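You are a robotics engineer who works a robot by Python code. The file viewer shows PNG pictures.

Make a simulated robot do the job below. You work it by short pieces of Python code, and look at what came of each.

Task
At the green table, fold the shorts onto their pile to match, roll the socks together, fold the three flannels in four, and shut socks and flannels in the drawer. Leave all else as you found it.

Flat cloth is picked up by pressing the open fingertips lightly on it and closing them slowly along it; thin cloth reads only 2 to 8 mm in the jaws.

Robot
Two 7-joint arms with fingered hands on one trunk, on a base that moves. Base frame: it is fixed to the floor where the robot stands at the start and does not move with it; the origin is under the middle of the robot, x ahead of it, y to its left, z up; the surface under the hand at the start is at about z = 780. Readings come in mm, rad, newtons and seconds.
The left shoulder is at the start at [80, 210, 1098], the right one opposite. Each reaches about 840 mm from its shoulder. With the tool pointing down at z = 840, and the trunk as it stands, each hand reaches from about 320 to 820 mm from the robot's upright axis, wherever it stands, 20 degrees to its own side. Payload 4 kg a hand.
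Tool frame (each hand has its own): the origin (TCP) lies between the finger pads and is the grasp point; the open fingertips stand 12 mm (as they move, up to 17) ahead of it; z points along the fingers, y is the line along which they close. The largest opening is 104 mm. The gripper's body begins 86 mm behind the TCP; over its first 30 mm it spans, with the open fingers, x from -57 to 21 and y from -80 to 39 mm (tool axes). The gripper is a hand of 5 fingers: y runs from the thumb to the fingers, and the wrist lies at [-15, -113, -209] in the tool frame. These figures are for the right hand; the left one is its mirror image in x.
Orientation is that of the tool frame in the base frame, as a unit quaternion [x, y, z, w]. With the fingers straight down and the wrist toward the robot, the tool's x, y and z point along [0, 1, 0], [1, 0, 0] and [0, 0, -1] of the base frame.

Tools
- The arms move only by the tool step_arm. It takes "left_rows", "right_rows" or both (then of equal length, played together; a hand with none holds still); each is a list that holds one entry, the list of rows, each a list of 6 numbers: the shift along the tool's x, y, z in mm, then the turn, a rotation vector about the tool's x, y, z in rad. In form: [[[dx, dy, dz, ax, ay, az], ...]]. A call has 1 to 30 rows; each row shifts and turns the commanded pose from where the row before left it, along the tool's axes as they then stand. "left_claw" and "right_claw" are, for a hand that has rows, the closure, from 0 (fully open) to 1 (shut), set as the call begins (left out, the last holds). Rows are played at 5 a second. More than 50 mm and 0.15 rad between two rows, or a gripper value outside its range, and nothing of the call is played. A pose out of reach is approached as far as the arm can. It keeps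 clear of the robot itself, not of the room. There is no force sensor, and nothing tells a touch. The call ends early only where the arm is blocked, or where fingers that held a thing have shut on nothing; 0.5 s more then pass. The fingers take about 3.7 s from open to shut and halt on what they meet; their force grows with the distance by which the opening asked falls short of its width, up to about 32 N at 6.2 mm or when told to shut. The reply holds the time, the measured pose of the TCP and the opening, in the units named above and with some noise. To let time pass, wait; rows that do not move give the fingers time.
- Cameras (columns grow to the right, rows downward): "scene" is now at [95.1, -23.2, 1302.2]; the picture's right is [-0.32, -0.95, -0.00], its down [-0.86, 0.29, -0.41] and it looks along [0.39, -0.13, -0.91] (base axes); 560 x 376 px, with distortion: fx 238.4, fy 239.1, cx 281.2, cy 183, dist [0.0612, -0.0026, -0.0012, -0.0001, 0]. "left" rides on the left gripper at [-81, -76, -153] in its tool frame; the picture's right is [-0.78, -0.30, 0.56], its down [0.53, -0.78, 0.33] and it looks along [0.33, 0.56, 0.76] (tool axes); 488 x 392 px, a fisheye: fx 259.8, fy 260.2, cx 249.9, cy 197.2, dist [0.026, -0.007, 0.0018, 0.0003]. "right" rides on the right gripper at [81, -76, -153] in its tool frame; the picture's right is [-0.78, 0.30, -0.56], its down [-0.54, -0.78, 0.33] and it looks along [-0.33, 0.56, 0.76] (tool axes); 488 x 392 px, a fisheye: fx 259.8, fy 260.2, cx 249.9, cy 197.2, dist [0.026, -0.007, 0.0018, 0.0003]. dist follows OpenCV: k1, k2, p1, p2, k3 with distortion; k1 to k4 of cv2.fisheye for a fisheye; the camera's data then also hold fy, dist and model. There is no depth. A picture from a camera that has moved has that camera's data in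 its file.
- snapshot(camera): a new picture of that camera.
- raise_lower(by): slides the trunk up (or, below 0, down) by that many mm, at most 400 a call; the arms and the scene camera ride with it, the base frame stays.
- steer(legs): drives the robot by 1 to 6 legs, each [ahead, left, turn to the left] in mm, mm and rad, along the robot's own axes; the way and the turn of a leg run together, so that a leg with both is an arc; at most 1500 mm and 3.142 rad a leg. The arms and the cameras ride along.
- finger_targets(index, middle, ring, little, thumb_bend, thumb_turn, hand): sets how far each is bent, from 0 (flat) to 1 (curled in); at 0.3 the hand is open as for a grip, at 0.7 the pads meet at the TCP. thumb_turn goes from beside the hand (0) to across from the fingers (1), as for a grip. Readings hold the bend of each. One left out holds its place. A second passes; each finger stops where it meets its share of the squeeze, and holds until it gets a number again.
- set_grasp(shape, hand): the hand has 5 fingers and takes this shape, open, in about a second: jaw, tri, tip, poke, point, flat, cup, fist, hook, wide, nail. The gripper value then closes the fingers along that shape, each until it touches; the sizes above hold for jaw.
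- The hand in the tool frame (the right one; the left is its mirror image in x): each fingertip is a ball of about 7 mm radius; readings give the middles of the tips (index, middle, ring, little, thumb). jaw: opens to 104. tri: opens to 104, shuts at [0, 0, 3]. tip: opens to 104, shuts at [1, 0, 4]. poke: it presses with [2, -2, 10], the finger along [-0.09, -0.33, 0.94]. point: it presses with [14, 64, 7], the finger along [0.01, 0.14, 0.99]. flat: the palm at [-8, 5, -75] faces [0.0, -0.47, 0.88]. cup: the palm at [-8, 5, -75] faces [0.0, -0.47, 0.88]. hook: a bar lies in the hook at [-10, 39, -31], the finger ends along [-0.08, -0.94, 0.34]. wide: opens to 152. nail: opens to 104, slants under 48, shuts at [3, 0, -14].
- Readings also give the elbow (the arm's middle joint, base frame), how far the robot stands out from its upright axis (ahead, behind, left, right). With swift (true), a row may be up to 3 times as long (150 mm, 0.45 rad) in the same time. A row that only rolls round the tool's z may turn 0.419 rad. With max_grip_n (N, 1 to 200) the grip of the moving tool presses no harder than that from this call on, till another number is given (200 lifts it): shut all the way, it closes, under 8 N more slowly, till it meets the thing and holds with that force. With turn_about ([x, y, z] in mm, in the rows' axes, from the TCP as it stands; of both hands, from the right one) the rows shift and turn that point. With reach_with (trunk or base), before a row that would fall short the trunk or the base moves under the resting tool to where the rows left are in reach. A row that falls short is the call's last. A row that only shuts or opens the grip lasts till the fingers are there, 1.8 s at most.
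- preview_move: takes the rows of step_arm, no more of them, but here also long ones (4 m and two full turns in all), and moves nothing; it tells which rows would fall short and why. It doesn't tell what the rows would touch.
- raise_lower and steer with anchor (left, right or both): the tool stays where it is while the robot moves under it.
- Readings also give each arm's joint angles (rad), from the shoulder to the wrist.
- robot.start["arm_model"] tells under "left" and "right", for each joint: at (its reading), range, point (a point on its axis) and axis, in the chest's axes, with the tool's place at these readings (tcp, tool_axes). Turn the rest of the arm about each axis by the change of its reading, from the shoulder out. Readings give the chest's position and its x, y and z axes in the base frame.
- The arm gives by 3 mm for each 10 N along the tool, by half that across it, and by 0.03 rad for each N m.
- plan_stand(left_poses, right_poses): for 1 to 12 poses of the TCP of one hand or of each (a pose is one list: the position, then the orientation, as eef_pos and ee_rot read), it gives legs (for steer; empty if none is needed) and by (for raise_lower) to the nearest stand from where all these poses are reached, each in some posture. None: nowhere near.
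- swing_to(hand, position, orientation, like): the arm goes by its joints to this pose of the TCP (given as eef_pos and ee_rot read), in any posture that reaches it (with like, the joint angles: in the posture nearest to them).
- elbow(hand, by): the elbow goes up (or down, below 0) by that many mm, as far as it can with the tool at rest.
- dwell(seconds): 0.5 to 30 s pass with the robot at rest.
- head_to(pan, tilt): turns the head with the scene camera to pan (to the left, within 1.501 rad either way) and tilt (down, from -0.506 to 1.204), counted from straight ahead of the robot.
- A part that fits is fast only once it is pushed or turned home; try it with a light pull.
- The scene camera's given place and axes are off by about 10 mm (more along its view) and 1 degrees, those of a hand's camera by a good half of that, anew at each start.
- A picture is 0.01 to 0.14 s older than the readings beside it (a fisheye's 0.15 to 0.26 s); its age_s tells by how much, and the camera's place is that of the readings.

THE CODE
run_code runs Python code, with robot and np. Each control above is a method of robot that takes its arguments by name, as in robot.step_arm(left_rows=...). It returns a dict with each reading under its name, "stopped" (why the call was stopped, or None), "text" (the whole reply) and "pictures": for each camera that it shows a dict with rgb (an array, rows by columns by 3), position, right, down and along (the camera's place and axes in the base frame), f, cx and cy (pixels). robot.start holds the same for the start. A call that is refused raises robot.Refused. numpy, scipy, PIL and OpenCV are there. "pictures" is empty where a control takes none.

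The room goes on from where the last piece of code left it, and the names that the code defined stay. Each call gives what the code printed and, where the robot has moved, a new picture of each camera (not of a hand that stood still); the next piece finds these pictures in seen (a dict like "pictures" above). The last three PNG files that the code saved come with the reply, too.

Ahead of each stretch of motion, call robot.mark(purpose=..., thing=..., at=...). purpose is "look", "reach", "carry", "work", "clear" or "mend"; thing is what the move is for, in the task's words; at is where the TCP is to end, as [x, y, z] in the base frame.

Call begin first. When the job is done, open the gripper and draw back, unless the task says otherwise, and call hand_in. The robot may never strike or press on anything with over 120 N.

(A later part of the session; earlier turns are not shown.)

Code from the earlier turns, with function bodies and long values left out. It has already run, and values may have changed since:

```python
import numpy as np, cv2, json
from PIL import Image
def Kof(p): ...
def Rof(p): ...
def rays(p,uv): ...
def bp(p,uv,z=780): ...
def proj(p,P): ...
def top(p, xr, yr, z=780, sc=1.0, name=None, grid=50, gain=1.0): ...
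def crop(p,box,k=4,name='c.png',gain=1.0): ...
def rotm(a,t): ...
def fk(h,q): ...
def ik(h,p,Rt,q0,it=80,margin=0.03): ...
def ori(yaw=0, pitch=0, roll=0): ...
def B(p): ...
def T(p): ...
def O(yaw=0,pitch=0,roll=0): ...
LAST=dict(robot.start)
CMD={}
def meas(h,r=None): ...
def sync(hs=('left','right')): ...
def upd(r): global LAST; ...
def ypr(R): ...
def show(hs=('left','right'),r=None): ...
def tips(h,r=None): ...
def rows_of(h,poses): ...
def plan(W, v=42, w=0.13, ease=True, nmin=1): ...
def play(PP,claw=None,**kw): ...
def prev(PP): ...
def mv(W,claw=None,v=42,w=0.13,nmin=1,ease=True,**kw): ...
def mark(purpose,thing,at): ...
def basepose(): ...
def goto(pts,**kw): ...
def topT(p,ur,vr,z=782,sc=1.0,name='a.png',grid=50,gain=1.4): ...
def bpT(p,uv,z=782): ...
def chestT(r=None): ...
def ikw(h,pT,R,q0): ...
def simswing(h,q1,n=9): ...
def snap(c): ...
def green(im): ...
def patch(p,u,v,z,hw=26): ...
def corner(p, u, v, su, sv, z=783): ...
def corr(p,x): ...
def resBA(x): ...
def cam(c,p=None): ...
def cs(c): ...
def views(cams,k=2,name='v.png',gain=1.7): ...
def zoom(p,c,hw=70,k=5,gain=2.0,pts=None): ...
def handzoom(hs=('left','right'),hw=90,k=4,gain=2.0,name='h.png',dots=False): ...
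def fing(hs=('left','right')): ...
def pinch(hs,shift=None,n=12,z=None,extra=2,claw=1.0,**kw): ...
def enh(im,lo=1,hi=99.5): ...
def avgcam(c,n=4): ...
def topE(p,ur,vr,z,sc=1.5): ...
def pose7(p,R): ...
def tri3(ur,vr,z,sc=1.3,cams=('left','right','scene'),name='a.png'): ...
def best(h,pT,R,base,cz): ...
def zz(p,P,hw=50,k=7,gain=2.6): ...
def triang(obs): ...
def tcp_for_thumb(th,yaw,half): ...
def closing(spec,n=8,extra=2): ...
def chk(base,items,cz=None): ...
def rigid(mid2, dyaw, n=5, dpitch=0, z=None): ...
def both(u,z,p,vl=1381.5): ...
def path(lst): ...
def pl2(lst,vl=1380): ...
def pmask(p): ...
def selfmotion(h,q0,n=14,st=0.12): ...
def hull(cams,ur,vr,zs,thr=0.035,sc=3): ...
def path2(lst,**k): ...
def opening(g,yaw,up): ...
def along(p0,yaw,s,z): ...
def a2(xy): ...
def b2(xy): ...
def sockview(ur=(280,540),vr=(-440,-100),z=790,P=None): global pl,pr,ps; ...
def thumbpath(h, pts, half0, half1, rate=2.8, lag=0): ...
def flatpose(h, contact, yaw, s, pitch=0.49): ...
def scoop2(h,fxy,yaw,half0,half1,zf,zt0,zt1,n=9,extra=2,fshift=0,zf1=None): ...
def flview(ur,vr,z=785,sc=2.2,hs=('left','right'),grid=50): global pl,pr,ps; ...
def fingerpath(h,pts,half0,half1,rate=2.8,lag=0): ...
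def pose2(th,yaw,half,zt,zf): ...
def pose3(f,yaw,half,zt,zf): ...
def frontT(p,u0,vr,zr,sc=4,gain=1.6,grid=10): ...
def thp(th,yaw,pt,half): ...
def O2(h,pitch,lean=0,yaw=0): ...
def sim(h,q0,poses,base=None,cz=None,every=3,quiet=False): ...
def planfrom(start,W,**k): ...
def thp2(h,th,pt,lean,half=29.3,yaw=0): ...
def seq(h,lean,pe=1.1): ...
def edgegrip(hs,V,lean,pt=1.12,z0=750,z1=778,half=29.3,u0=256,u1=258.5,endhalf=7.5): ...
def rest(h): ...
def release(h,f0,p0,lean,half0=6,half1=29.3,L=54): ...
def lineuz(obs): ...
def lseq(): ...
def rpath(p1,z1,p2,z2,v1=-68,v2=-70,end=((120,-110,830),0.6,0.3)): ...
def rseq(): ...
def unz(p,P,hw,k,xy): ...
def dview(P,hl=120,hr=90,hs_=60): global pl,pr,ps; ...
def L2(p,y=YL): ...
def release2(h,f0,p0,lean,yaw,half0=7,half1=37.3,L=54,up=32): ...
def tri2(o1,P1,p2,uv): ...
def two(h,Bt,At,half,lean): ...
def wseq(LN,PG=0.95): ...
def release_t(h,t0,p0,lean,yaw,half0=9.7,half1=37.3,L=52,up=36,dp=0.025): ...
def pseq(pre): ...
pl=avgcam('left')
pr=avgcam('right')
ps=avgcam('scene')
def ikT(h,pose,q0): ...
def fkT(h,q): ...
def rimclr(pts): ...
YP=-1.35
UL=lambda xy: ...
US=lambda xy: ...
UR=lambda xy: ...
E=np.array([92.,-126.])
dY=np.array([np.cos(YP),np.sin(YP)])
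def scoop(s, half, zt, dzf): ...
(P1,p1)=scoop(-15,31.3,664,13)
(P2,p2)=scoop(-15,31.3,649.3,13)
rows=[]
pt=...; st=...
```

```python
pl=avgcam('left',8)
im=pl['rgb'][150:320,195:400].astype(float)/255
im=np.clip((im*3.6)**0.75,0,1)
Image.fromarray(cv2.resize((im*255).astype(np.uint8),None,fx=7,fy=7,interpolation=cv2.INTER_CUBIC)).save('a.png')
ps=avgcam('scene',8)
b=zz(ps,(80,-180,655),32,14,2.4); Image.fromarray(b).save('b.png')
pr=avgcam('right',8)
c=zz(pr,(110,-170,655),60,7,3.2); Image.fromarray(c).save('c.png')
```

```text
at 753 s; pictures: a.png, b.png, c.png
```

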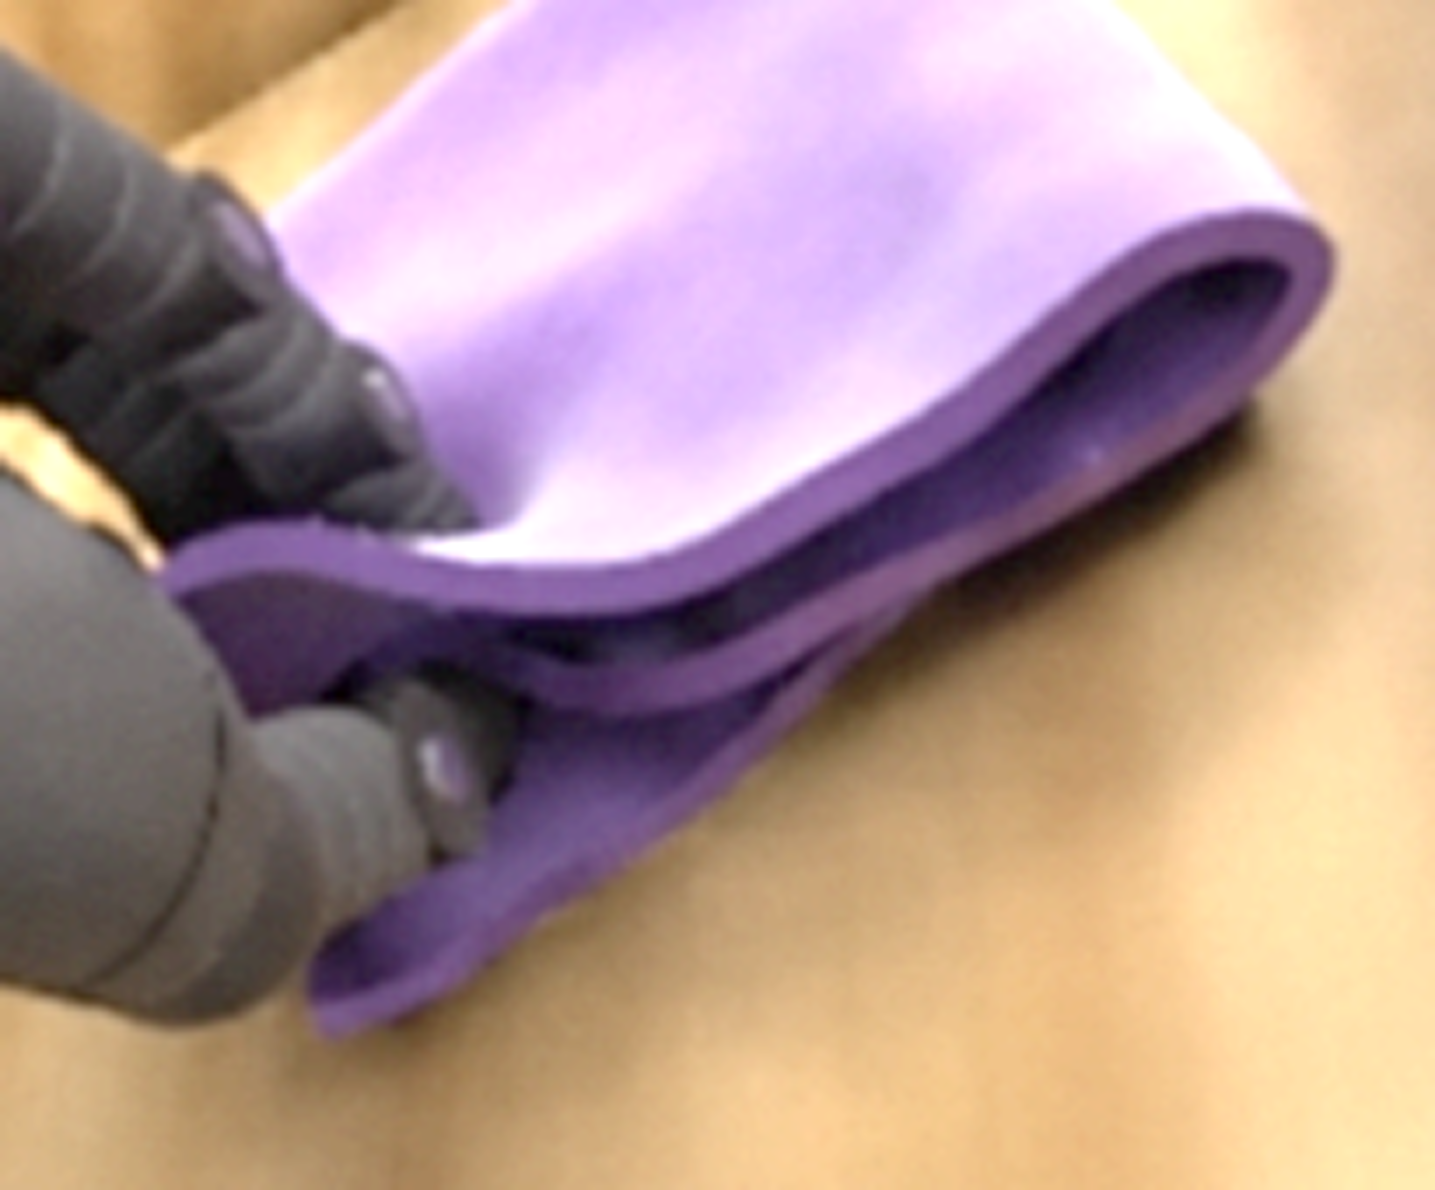

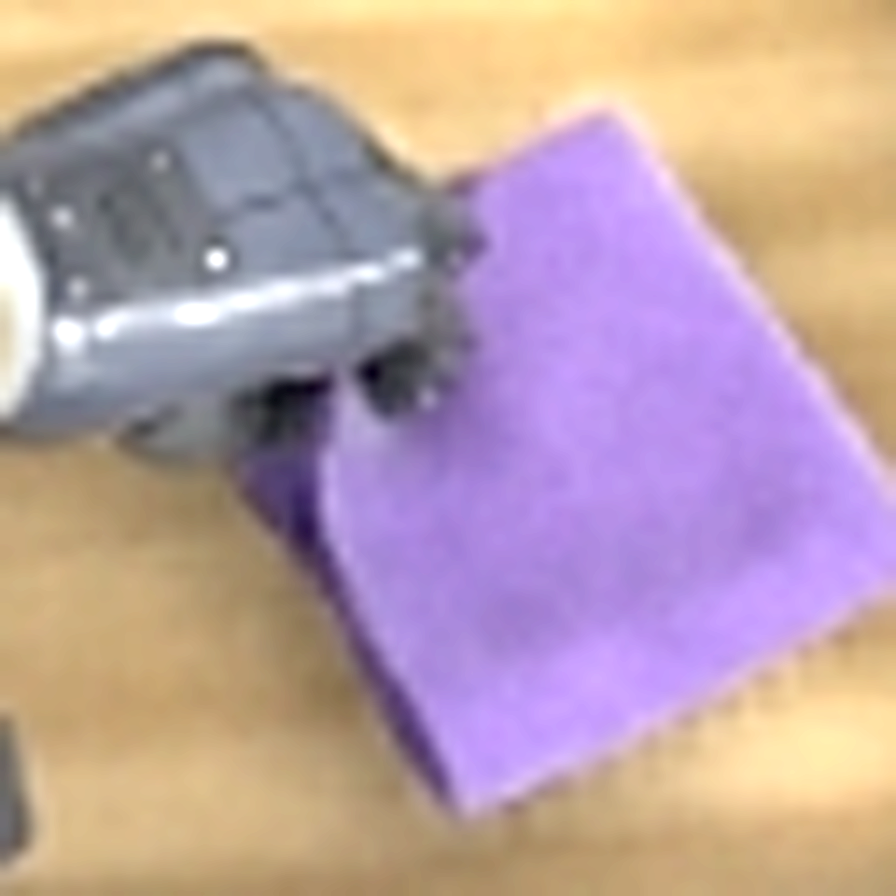

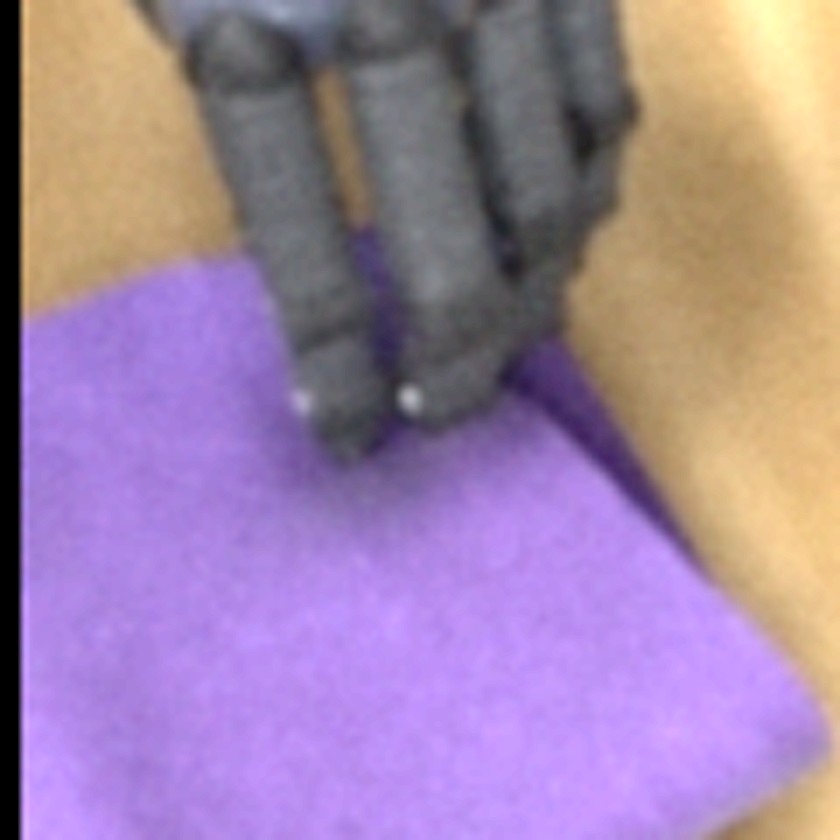

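```python
U7=lambda xy: np.array([195,150])+(np.array(xy)+0.5)/7-0.5
for xy in ((330,1015),(470,950),(600,860),(750,740),(900,600),(1250,390)):
    print(xy,[np.round(bpT(pl,U7(xy),z)[0][:2],0).tolist() for z in (646,650,654,658,662)])
US=lambda xy: unz(ps,(80,-180,655),32,14,xy)
for xy in ((235,480),(300,555),(340,620),(400,730),(465,812),(610,105)):
    print('s',xy,[np.round(bpT(ps,US(xy),z)[0][:2],0).tolist() for z in (646,654,662)])
print(np.round(T(pl['position'])))
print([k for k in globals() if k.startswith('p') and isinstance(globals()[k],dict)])
```

```text
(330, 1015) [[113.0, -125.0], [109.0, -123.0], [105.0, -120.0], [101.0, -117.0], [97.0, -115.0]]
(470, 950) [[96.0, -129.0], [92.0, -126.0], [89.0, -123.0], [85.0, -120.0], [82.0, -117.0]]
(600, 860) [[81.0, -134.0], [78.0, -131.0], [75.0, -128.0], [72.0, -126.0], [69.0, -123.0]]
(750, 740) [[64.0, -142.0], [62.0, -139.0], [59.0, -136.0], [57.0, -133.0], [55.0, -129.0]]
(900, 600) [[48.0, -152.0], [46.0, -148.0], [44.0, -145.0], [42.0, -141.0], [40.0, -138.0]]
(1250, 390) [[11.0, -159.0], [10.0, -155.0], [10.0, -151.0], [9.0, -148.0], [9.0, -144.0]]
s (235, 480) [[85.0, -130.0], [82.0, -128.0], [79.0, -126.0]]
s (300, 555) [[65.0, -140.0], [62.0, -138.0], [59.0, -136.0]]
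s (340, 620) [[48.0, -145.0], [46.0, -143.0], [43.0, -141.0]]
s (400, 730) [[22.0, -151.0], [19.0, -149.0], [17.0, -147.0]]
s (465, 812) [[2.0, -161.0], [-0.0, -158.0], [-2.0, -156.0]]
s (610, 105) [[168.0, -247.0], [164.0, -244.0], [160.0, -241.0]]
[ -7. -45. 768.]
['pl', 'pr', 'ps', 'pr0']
at 753 s; pictures: none, as the robot has not moved
```

```python
G0=T(CMD['left'][0]); print(G0)
W=[(G0+[3,-9,60],O(YP,0.42)),(G0+[6,-20,125],O(YP,0.38))]
PP=plan({'left':W+[(G0+[6,-20,205],O(YP,0.3))]},v=20); print(sim('left',LAST['left_joint angles'],PP['left'],every=4))
mark('mend','purple flannel',W[-1][0])
mv({'left':[(G0+[0,0,2.5],None)]},claw={'left':1},nmin=3)
show(('left',)); fing(('left',))
mv({'left':W[:1]},v=14)
show(('left',)); fing(('left',))
dview((85,-190,670),hl=150,hr=90,hs_=50)
```

```text
[  98.76580063 -156.14314218  660.37523687]
   left 3 [ 102. -166.  724.] [-0.32  0.44 -0.65  1.05  1.09 -0.56 -0.98] el [-109.  258.  897.] e 0.0 m 1.01
   left 7 [ 105. -176.  801.] [-0.33  0.53 -0.65  1.24  0.81 -0.76 -0.59] el [-87. 249. 907.] e 0.0 m 1.2
   left 11 [ 105. -176.  865.] [-0.35  0.64 -0.64  1.35  0.71 -0.98 -0.39] el [-60. 236. 925.] e 0.2 m 1.03
(array([-0.35118272,  0.64345611, -0.64082346,  1.35296723,  0.71199433,
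       -0.97894659, -0.38809084]), np.float64(0.82), np.float64(0.2))
left tcp [  98.8 -155.4  662.1] ypr [-1.352  0.42   0.004] d_cmd [ 0.1  0.7 -0.8] w 4.7 elbow [-117.  253.  894.] q [-0.38  0.42 -0.59  0.85  1.41 -0.48 -1.38]
t 753.9 chest [-299.8   71.8 1174.4] hd -0.006 out [580.0, 270.0, 290.0, 590.0]
left bend [0.69, 0.7, 0.71, 0.71, 0.68, 1.0] tips(tool) [[-5.7, 8.8, 3.8], [11.8, 9.0, 3.1], [-0.8, -7.4, 0.8]] tipz [662.2 663.  663.7 658.3]
left tcp [ 102.2 -164.6  719.3] ypr [-1.352  0.418  0.004] d_cmd [ 0.5  0.6 -1.1] w 0.5 elbow [-109.  261.  896.] q [-0.3   0.44 -0.68  1.05  1.11 -0.54 -1.  ]
t 755.5 chest [-299.6   71.7 1174.6] hd -0.006 out [580.0, 270.0, 290.0, 590.0]
left bend [0.68, 0.7, 0.71, 0.71, 0.69, 1.0] tips(tool) [[-5.7, 8.8, 3.8], [12.0, 7.1, 3.7], [-1.2, -7.2, 1.6]] tipz [719.4 718.8 719.8 714.9]
at 756 s; pictures: scene, left, h.png
```

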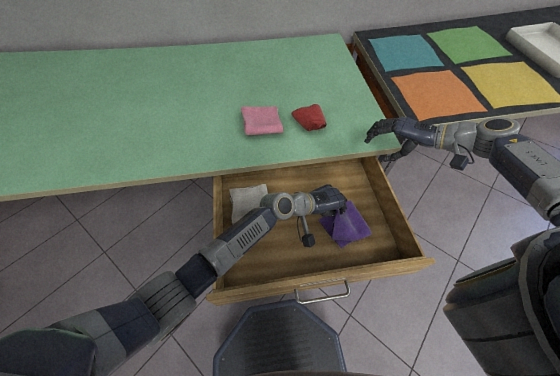

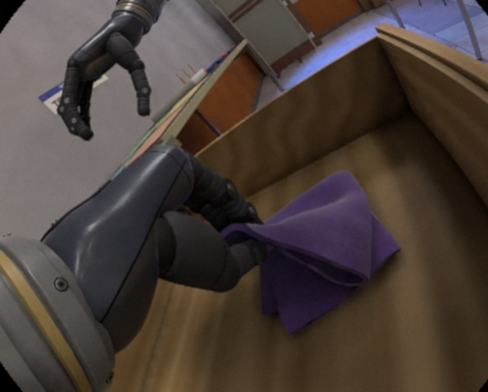

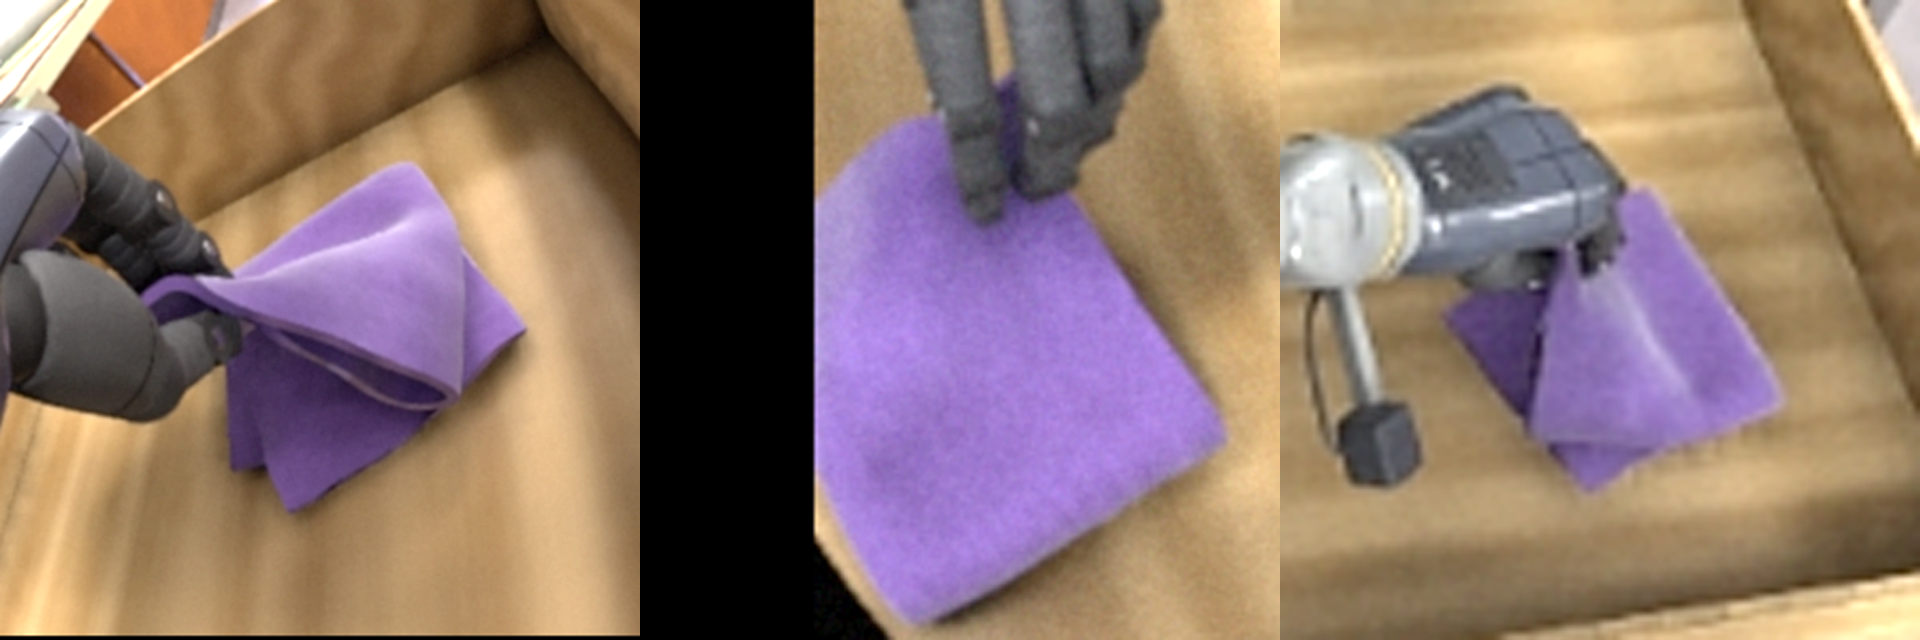

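```python
def lz(x0=195,y0=160,w=215,h=190,k=6,g=3.2,name='a.png'):
    im=pl['rgb'][y0:y0+h,x0:x0+w].astype(float)/255
    im=np.clip((im*g)**0.75,0,1)
    Image.fromarray(cv2.resize((im*255).astype(np.uint8),None,fx=k,fy=k,interpolation=cv2.INTER_CUBIC)).save(name)
pl=avgcam('left',8); lz()
topT(pl,(-60,200),(-320,-70),z=649,sc=3.5,name='b.png',grid=25,gain=2.8)
```

```text
at 756 s; pictures: a.png, b.png
```

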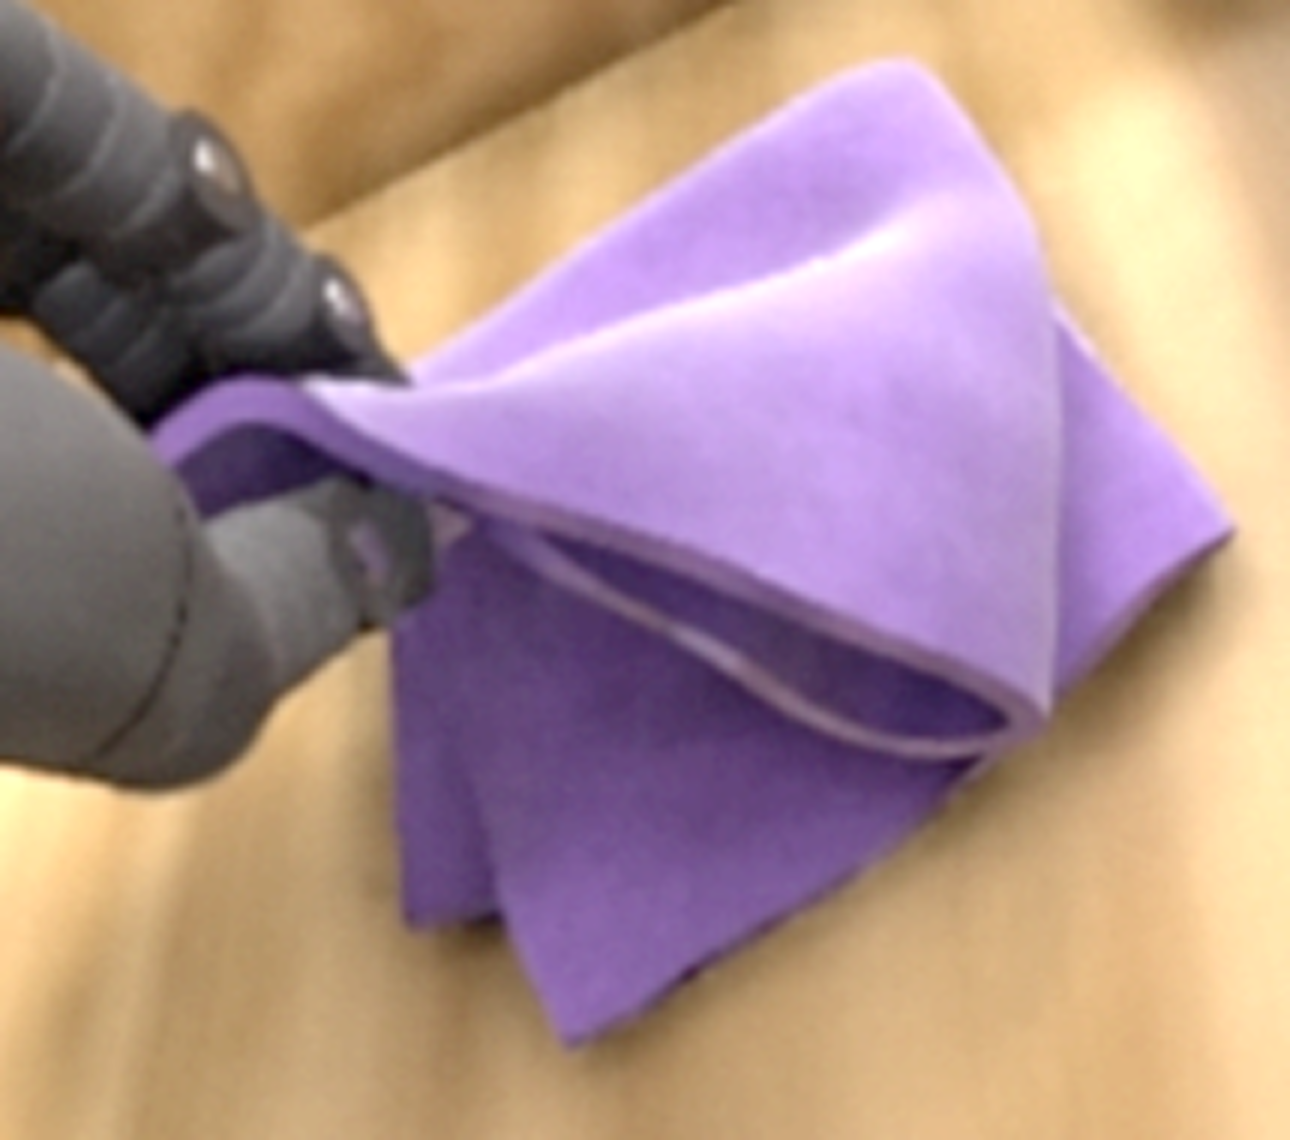

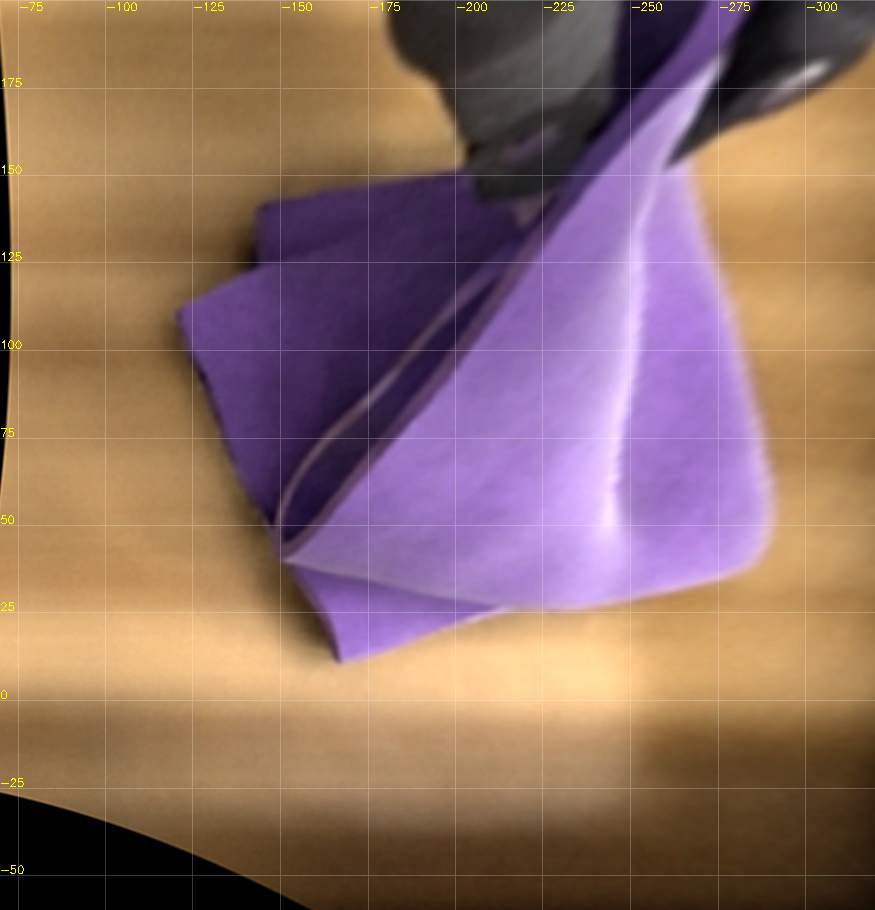

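```python
mv({'left':[(G0+[0,-18,130],O(YP,0.38))]},v=14)
show(('left',)); fing(('left',))
dview((85,-190,680),hl=150,hr=110,hs_=55)
topT(pl,(-60,200),(-320,-70),z=649,sc=3.5,name='b.png',grid=25,gain=2.8)
```

```text
left tcp [  98.6 -173.9  789.7] ypr [-1.353  0.375  0.005] d_cmd [-0.2  0.2 -0.7] w 0.5 elbow [-97. 255. 902.] q [-0.32  0.49 -0.67  1.25  0.81 -0.73 -0.62]
t 757.7 chest [-299.6   71.6 1174.6] hd -0.006 out [580.0, 270.0, 290.0, 590.0]
left bend [0.68, 0.7, 0.71, 0.71, 0.69, 1.0] tips(tool) [[-5.7, 8.8, 3.8], [12.0, 7.1, 3.7], [-1.2, -7.2, 1.6]] tipz [789.4 788.9 790.2 785.6]
at 758 s; pictures: scene, left, h.png, b.png
```

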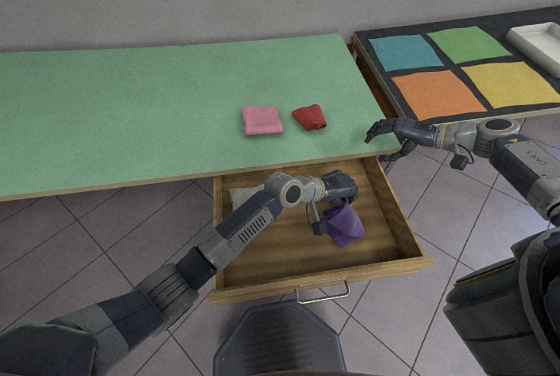

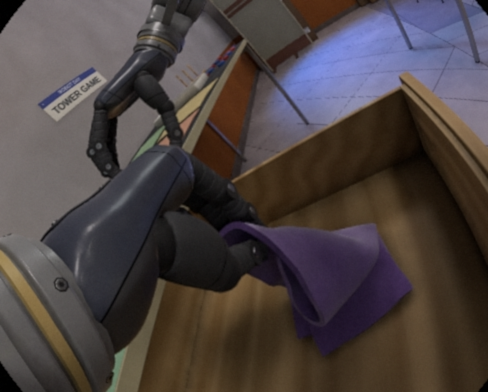

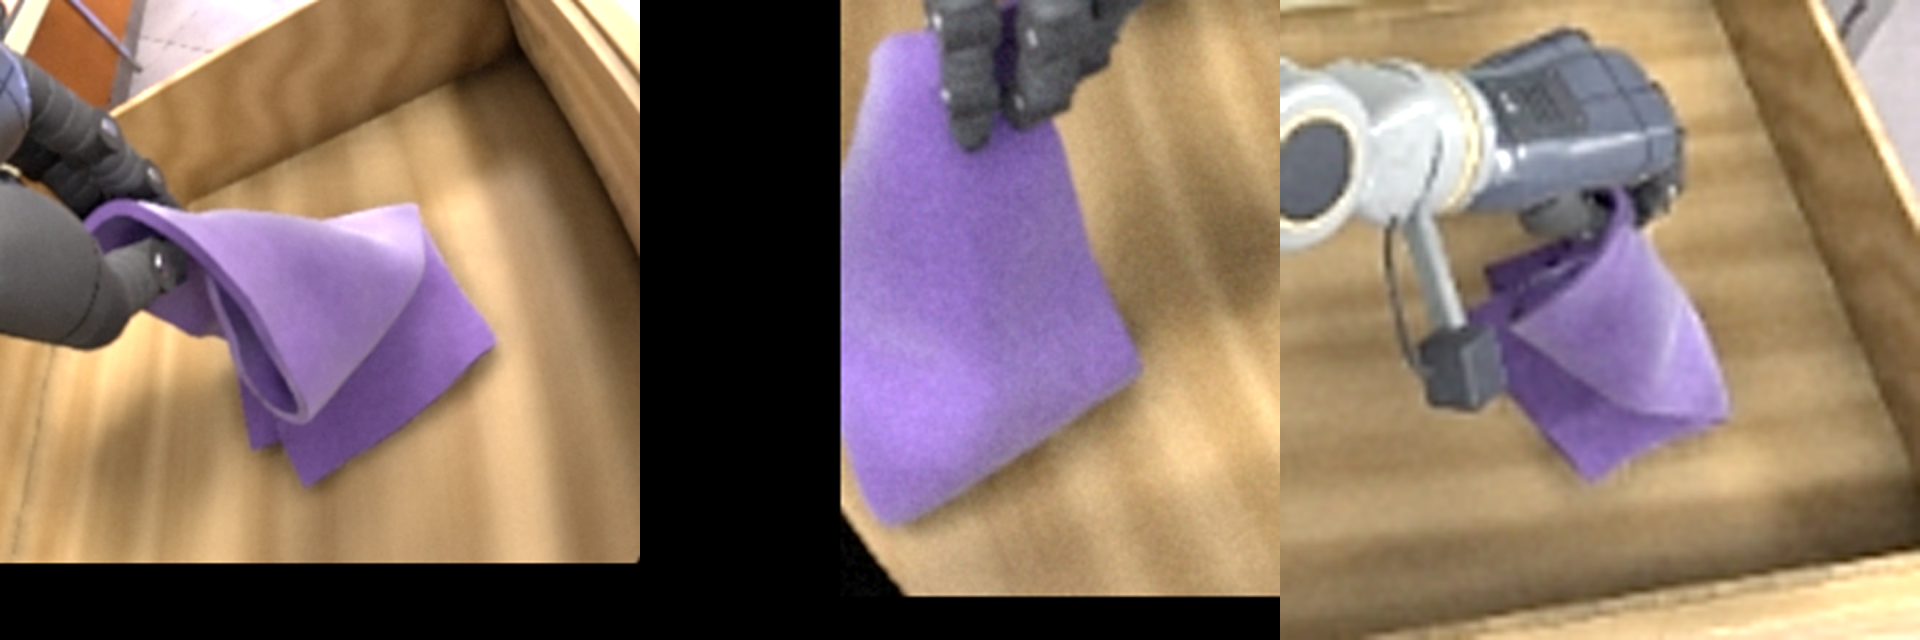

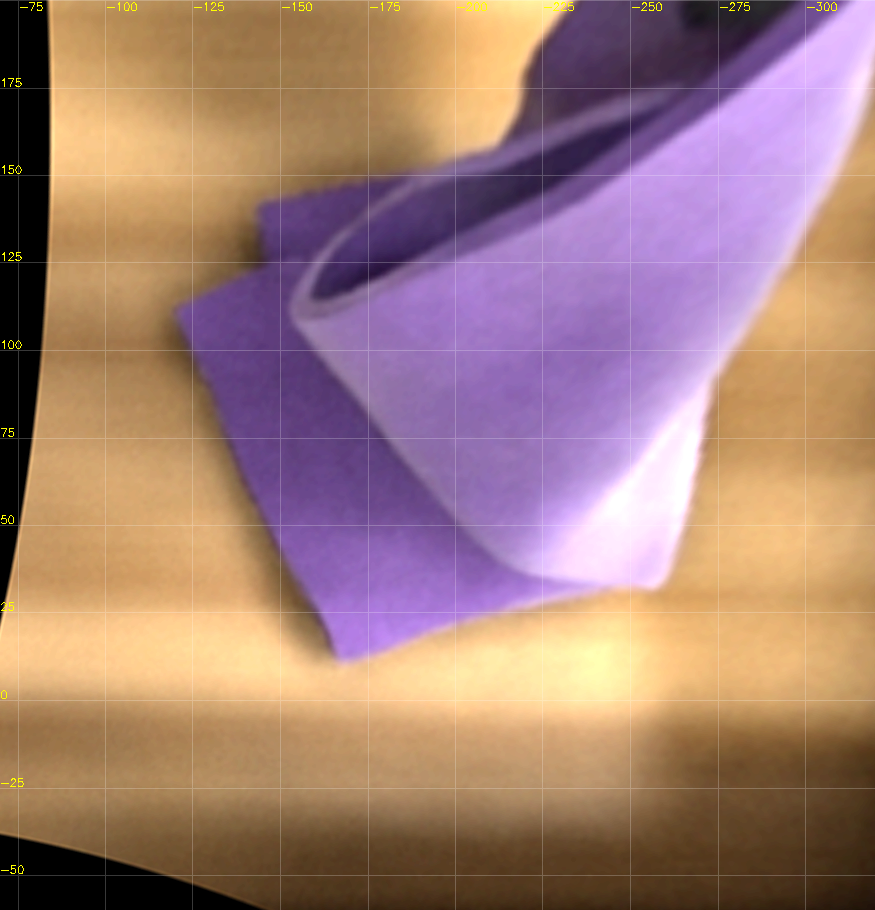

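```python
mv({'left':[((108,-192,845),O(YP,0.34))]},v=12)
show(('left',)); fing(('left',))
dview((85,-190,690),hl=130,hr=130,hs_=55)
topT(pl,(-60,200),(-320,-70),z=649,sc=3.5,name='b.png',grid=25,gain=2.8)
```

```text
left tcp [ 107.7 -192.1  844.1] ypr [-1.35e+00  3.42e-01 -1.00e-03] d_cmd [-0.3 -0.1 -0.9] w 0.5 elbow [-66. 234. 922.] q [-0.37  0.62 -0.65  1.28  0.75 -0.86 -0.44]
t 759.5 chest [-299.5   71.5 1174.6] hd -0.006 out [580.0, 270.0, 290.0, 590.0]
left bend [0.68, 0.7, 0.71, 0.71, 0.69, 1.0] tips(tool) [[-5.7, 8.8, 3.8], [12.0, 7.1, 3.7], [-1.2, -7.2, 1.6]] tipz [843.5 843.  844.4 840.2]
at 760 s; pictures: scene, left, h.png, b.png
```

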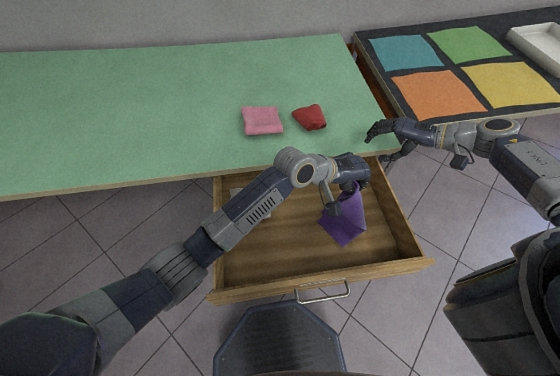

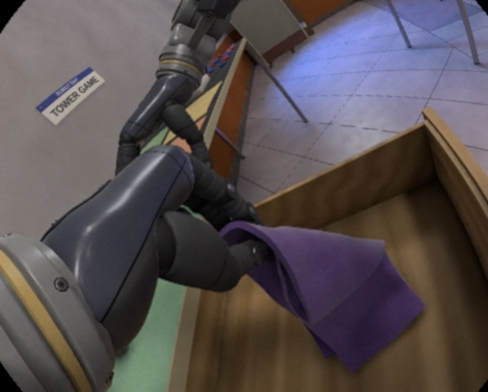

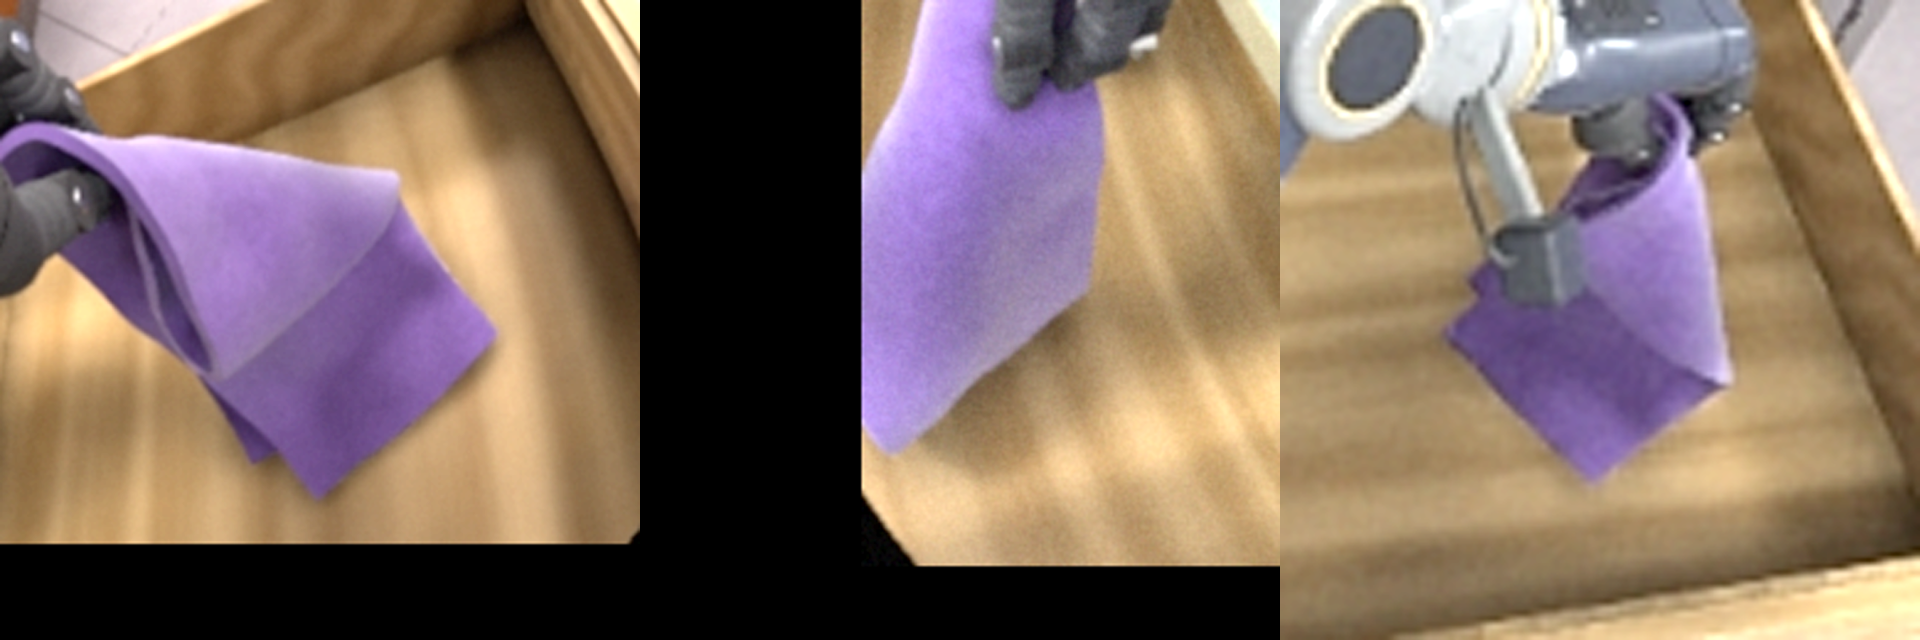

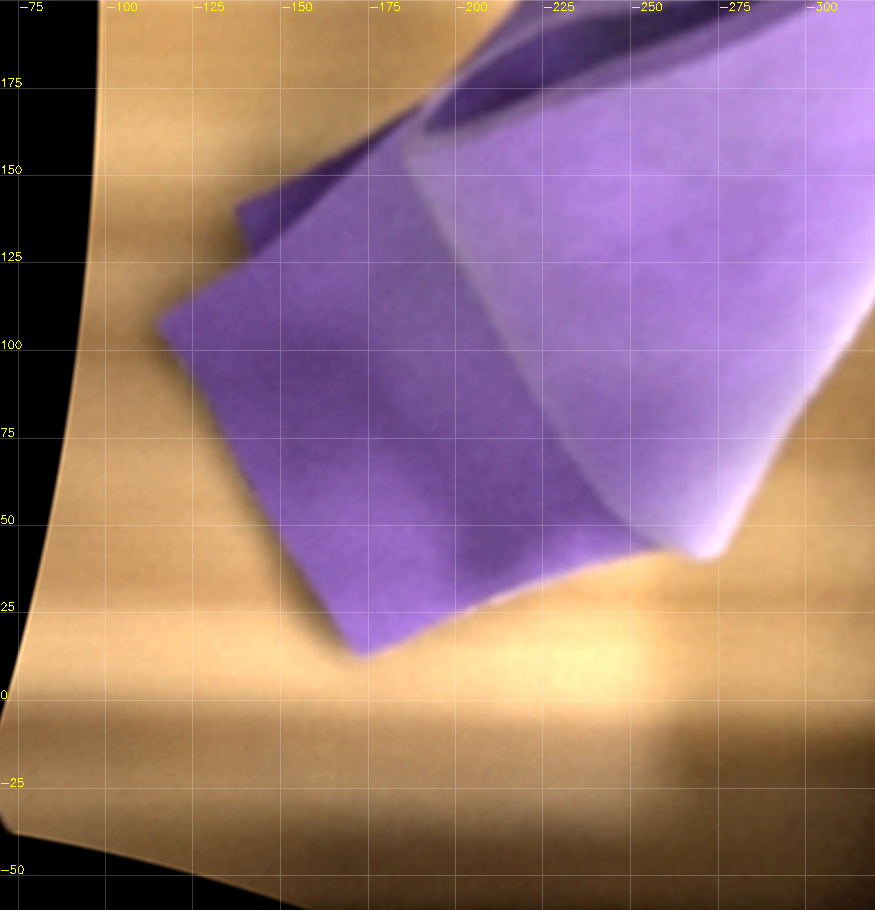

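```python
pl=avgcam('left',8); pr=avgcam('right',8); ps=avgcam('scene',8)
lz(205,190,150,170,7,3.6)
Image.fromarray(zz(pr,(108,-192,800),130,4,2.8)).save('b.png')
Image.fromarray(zz(ps,(100,-185,800),36,12,2.4)).save('c.png')
```

```text
at 760 s; pictures: a.png, b.png, c.png
```

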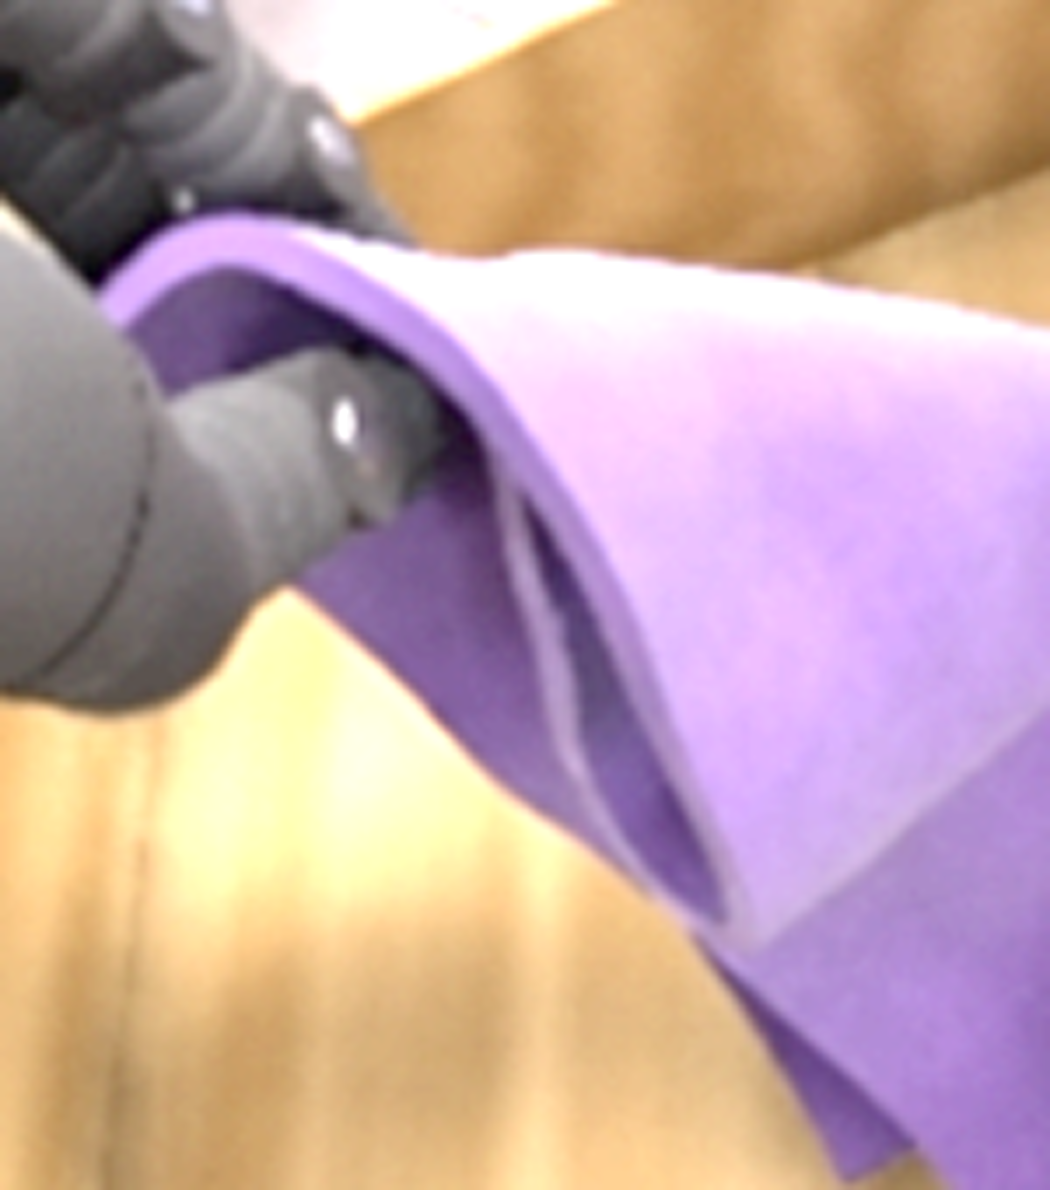

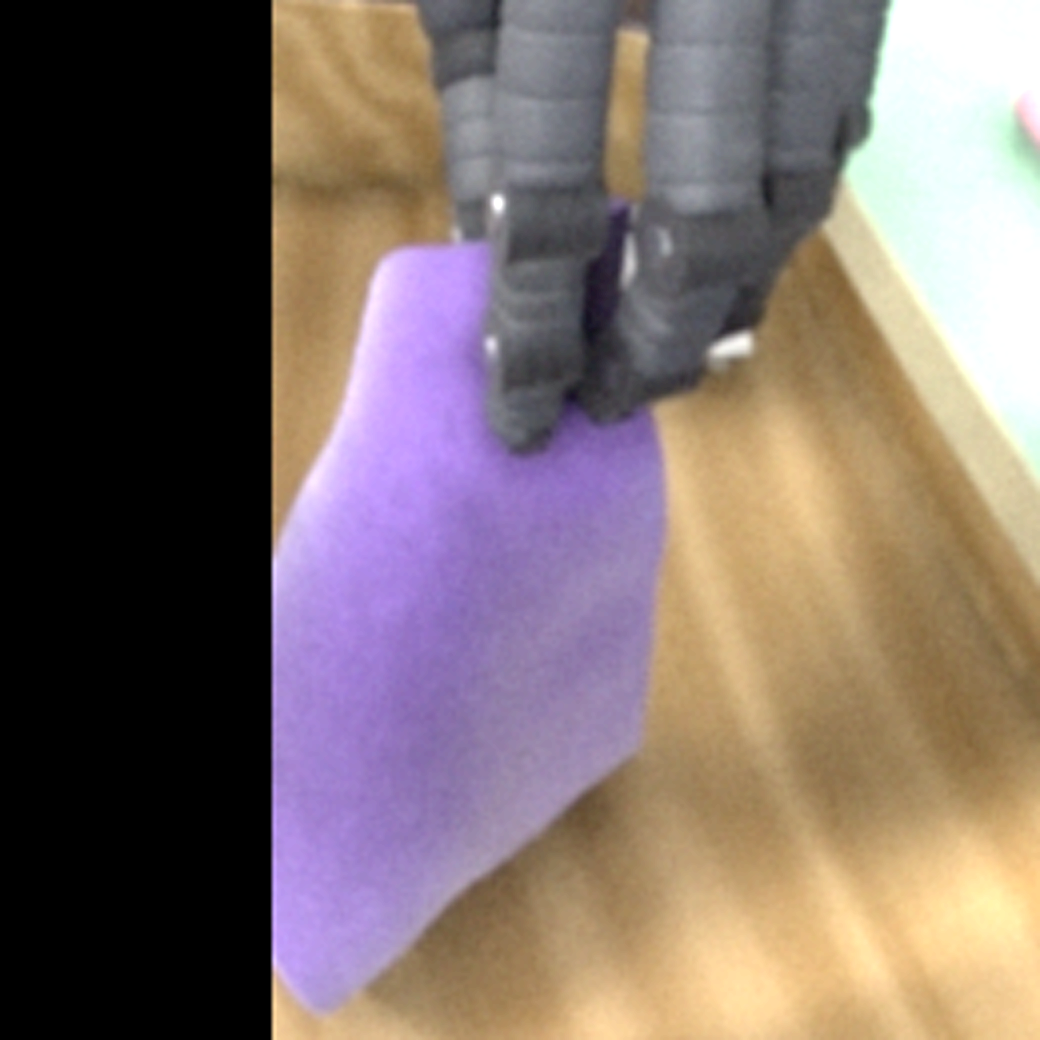

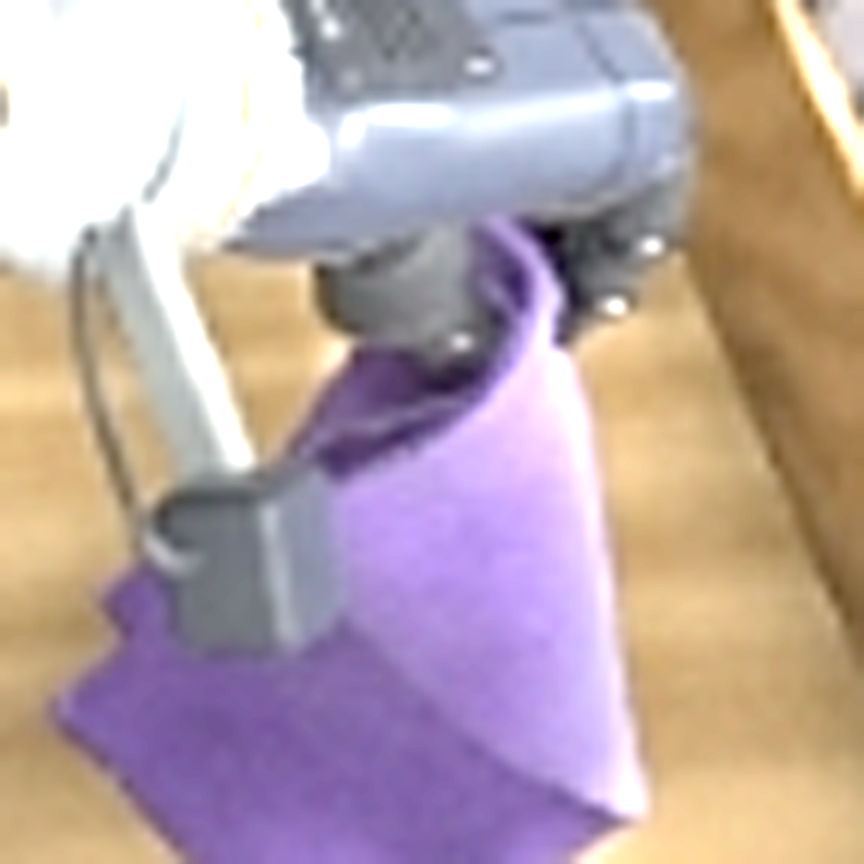

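```python
W=[((99,-174,790),O(YP,0.38)),((98,-150,728),O(YP,0.48)),((90,-120,700),O(YP,0.58))]
mark('mend','purple flannel',W[-1][0])
mv({'left':W},v=20)
show(('left',)); fing(('left',))
dview((70,-170,665),hl=130,hr=90,hs_=50)
lz()
topT(ps,(-60,200),(-320,-40),z=655,sc=3,name='b.png',grid=25,gain=2.0)
```

```text
left tcp [  90.2 -119.   699.7] ypr [-1.35   0.578  0.005] d_cmd [ 0.2  1.  -0.3] w 0.5 elbow [-163.  283.  880.] q [-0.18  0.24 -0.58  1.08  1.52 -0.6  -1.58]
t 762.6 chest [-299.9   72.  1174.7] hd -0.006 out [580.0, 270.0, 280.0, 590.0]
left bend [0.67, 0.7, 0.71, 0.71, 0.69, 1.0] tips(tool) [[-6.3, 9.1, 5.1], [12.4, 8.6, 4.0], [-1.2, -6.0, 2.2]] tipz [700.4 701.1 700.5 694.6]
at 764 s; pictures: scene, left, h.png, a.png, b.png
```

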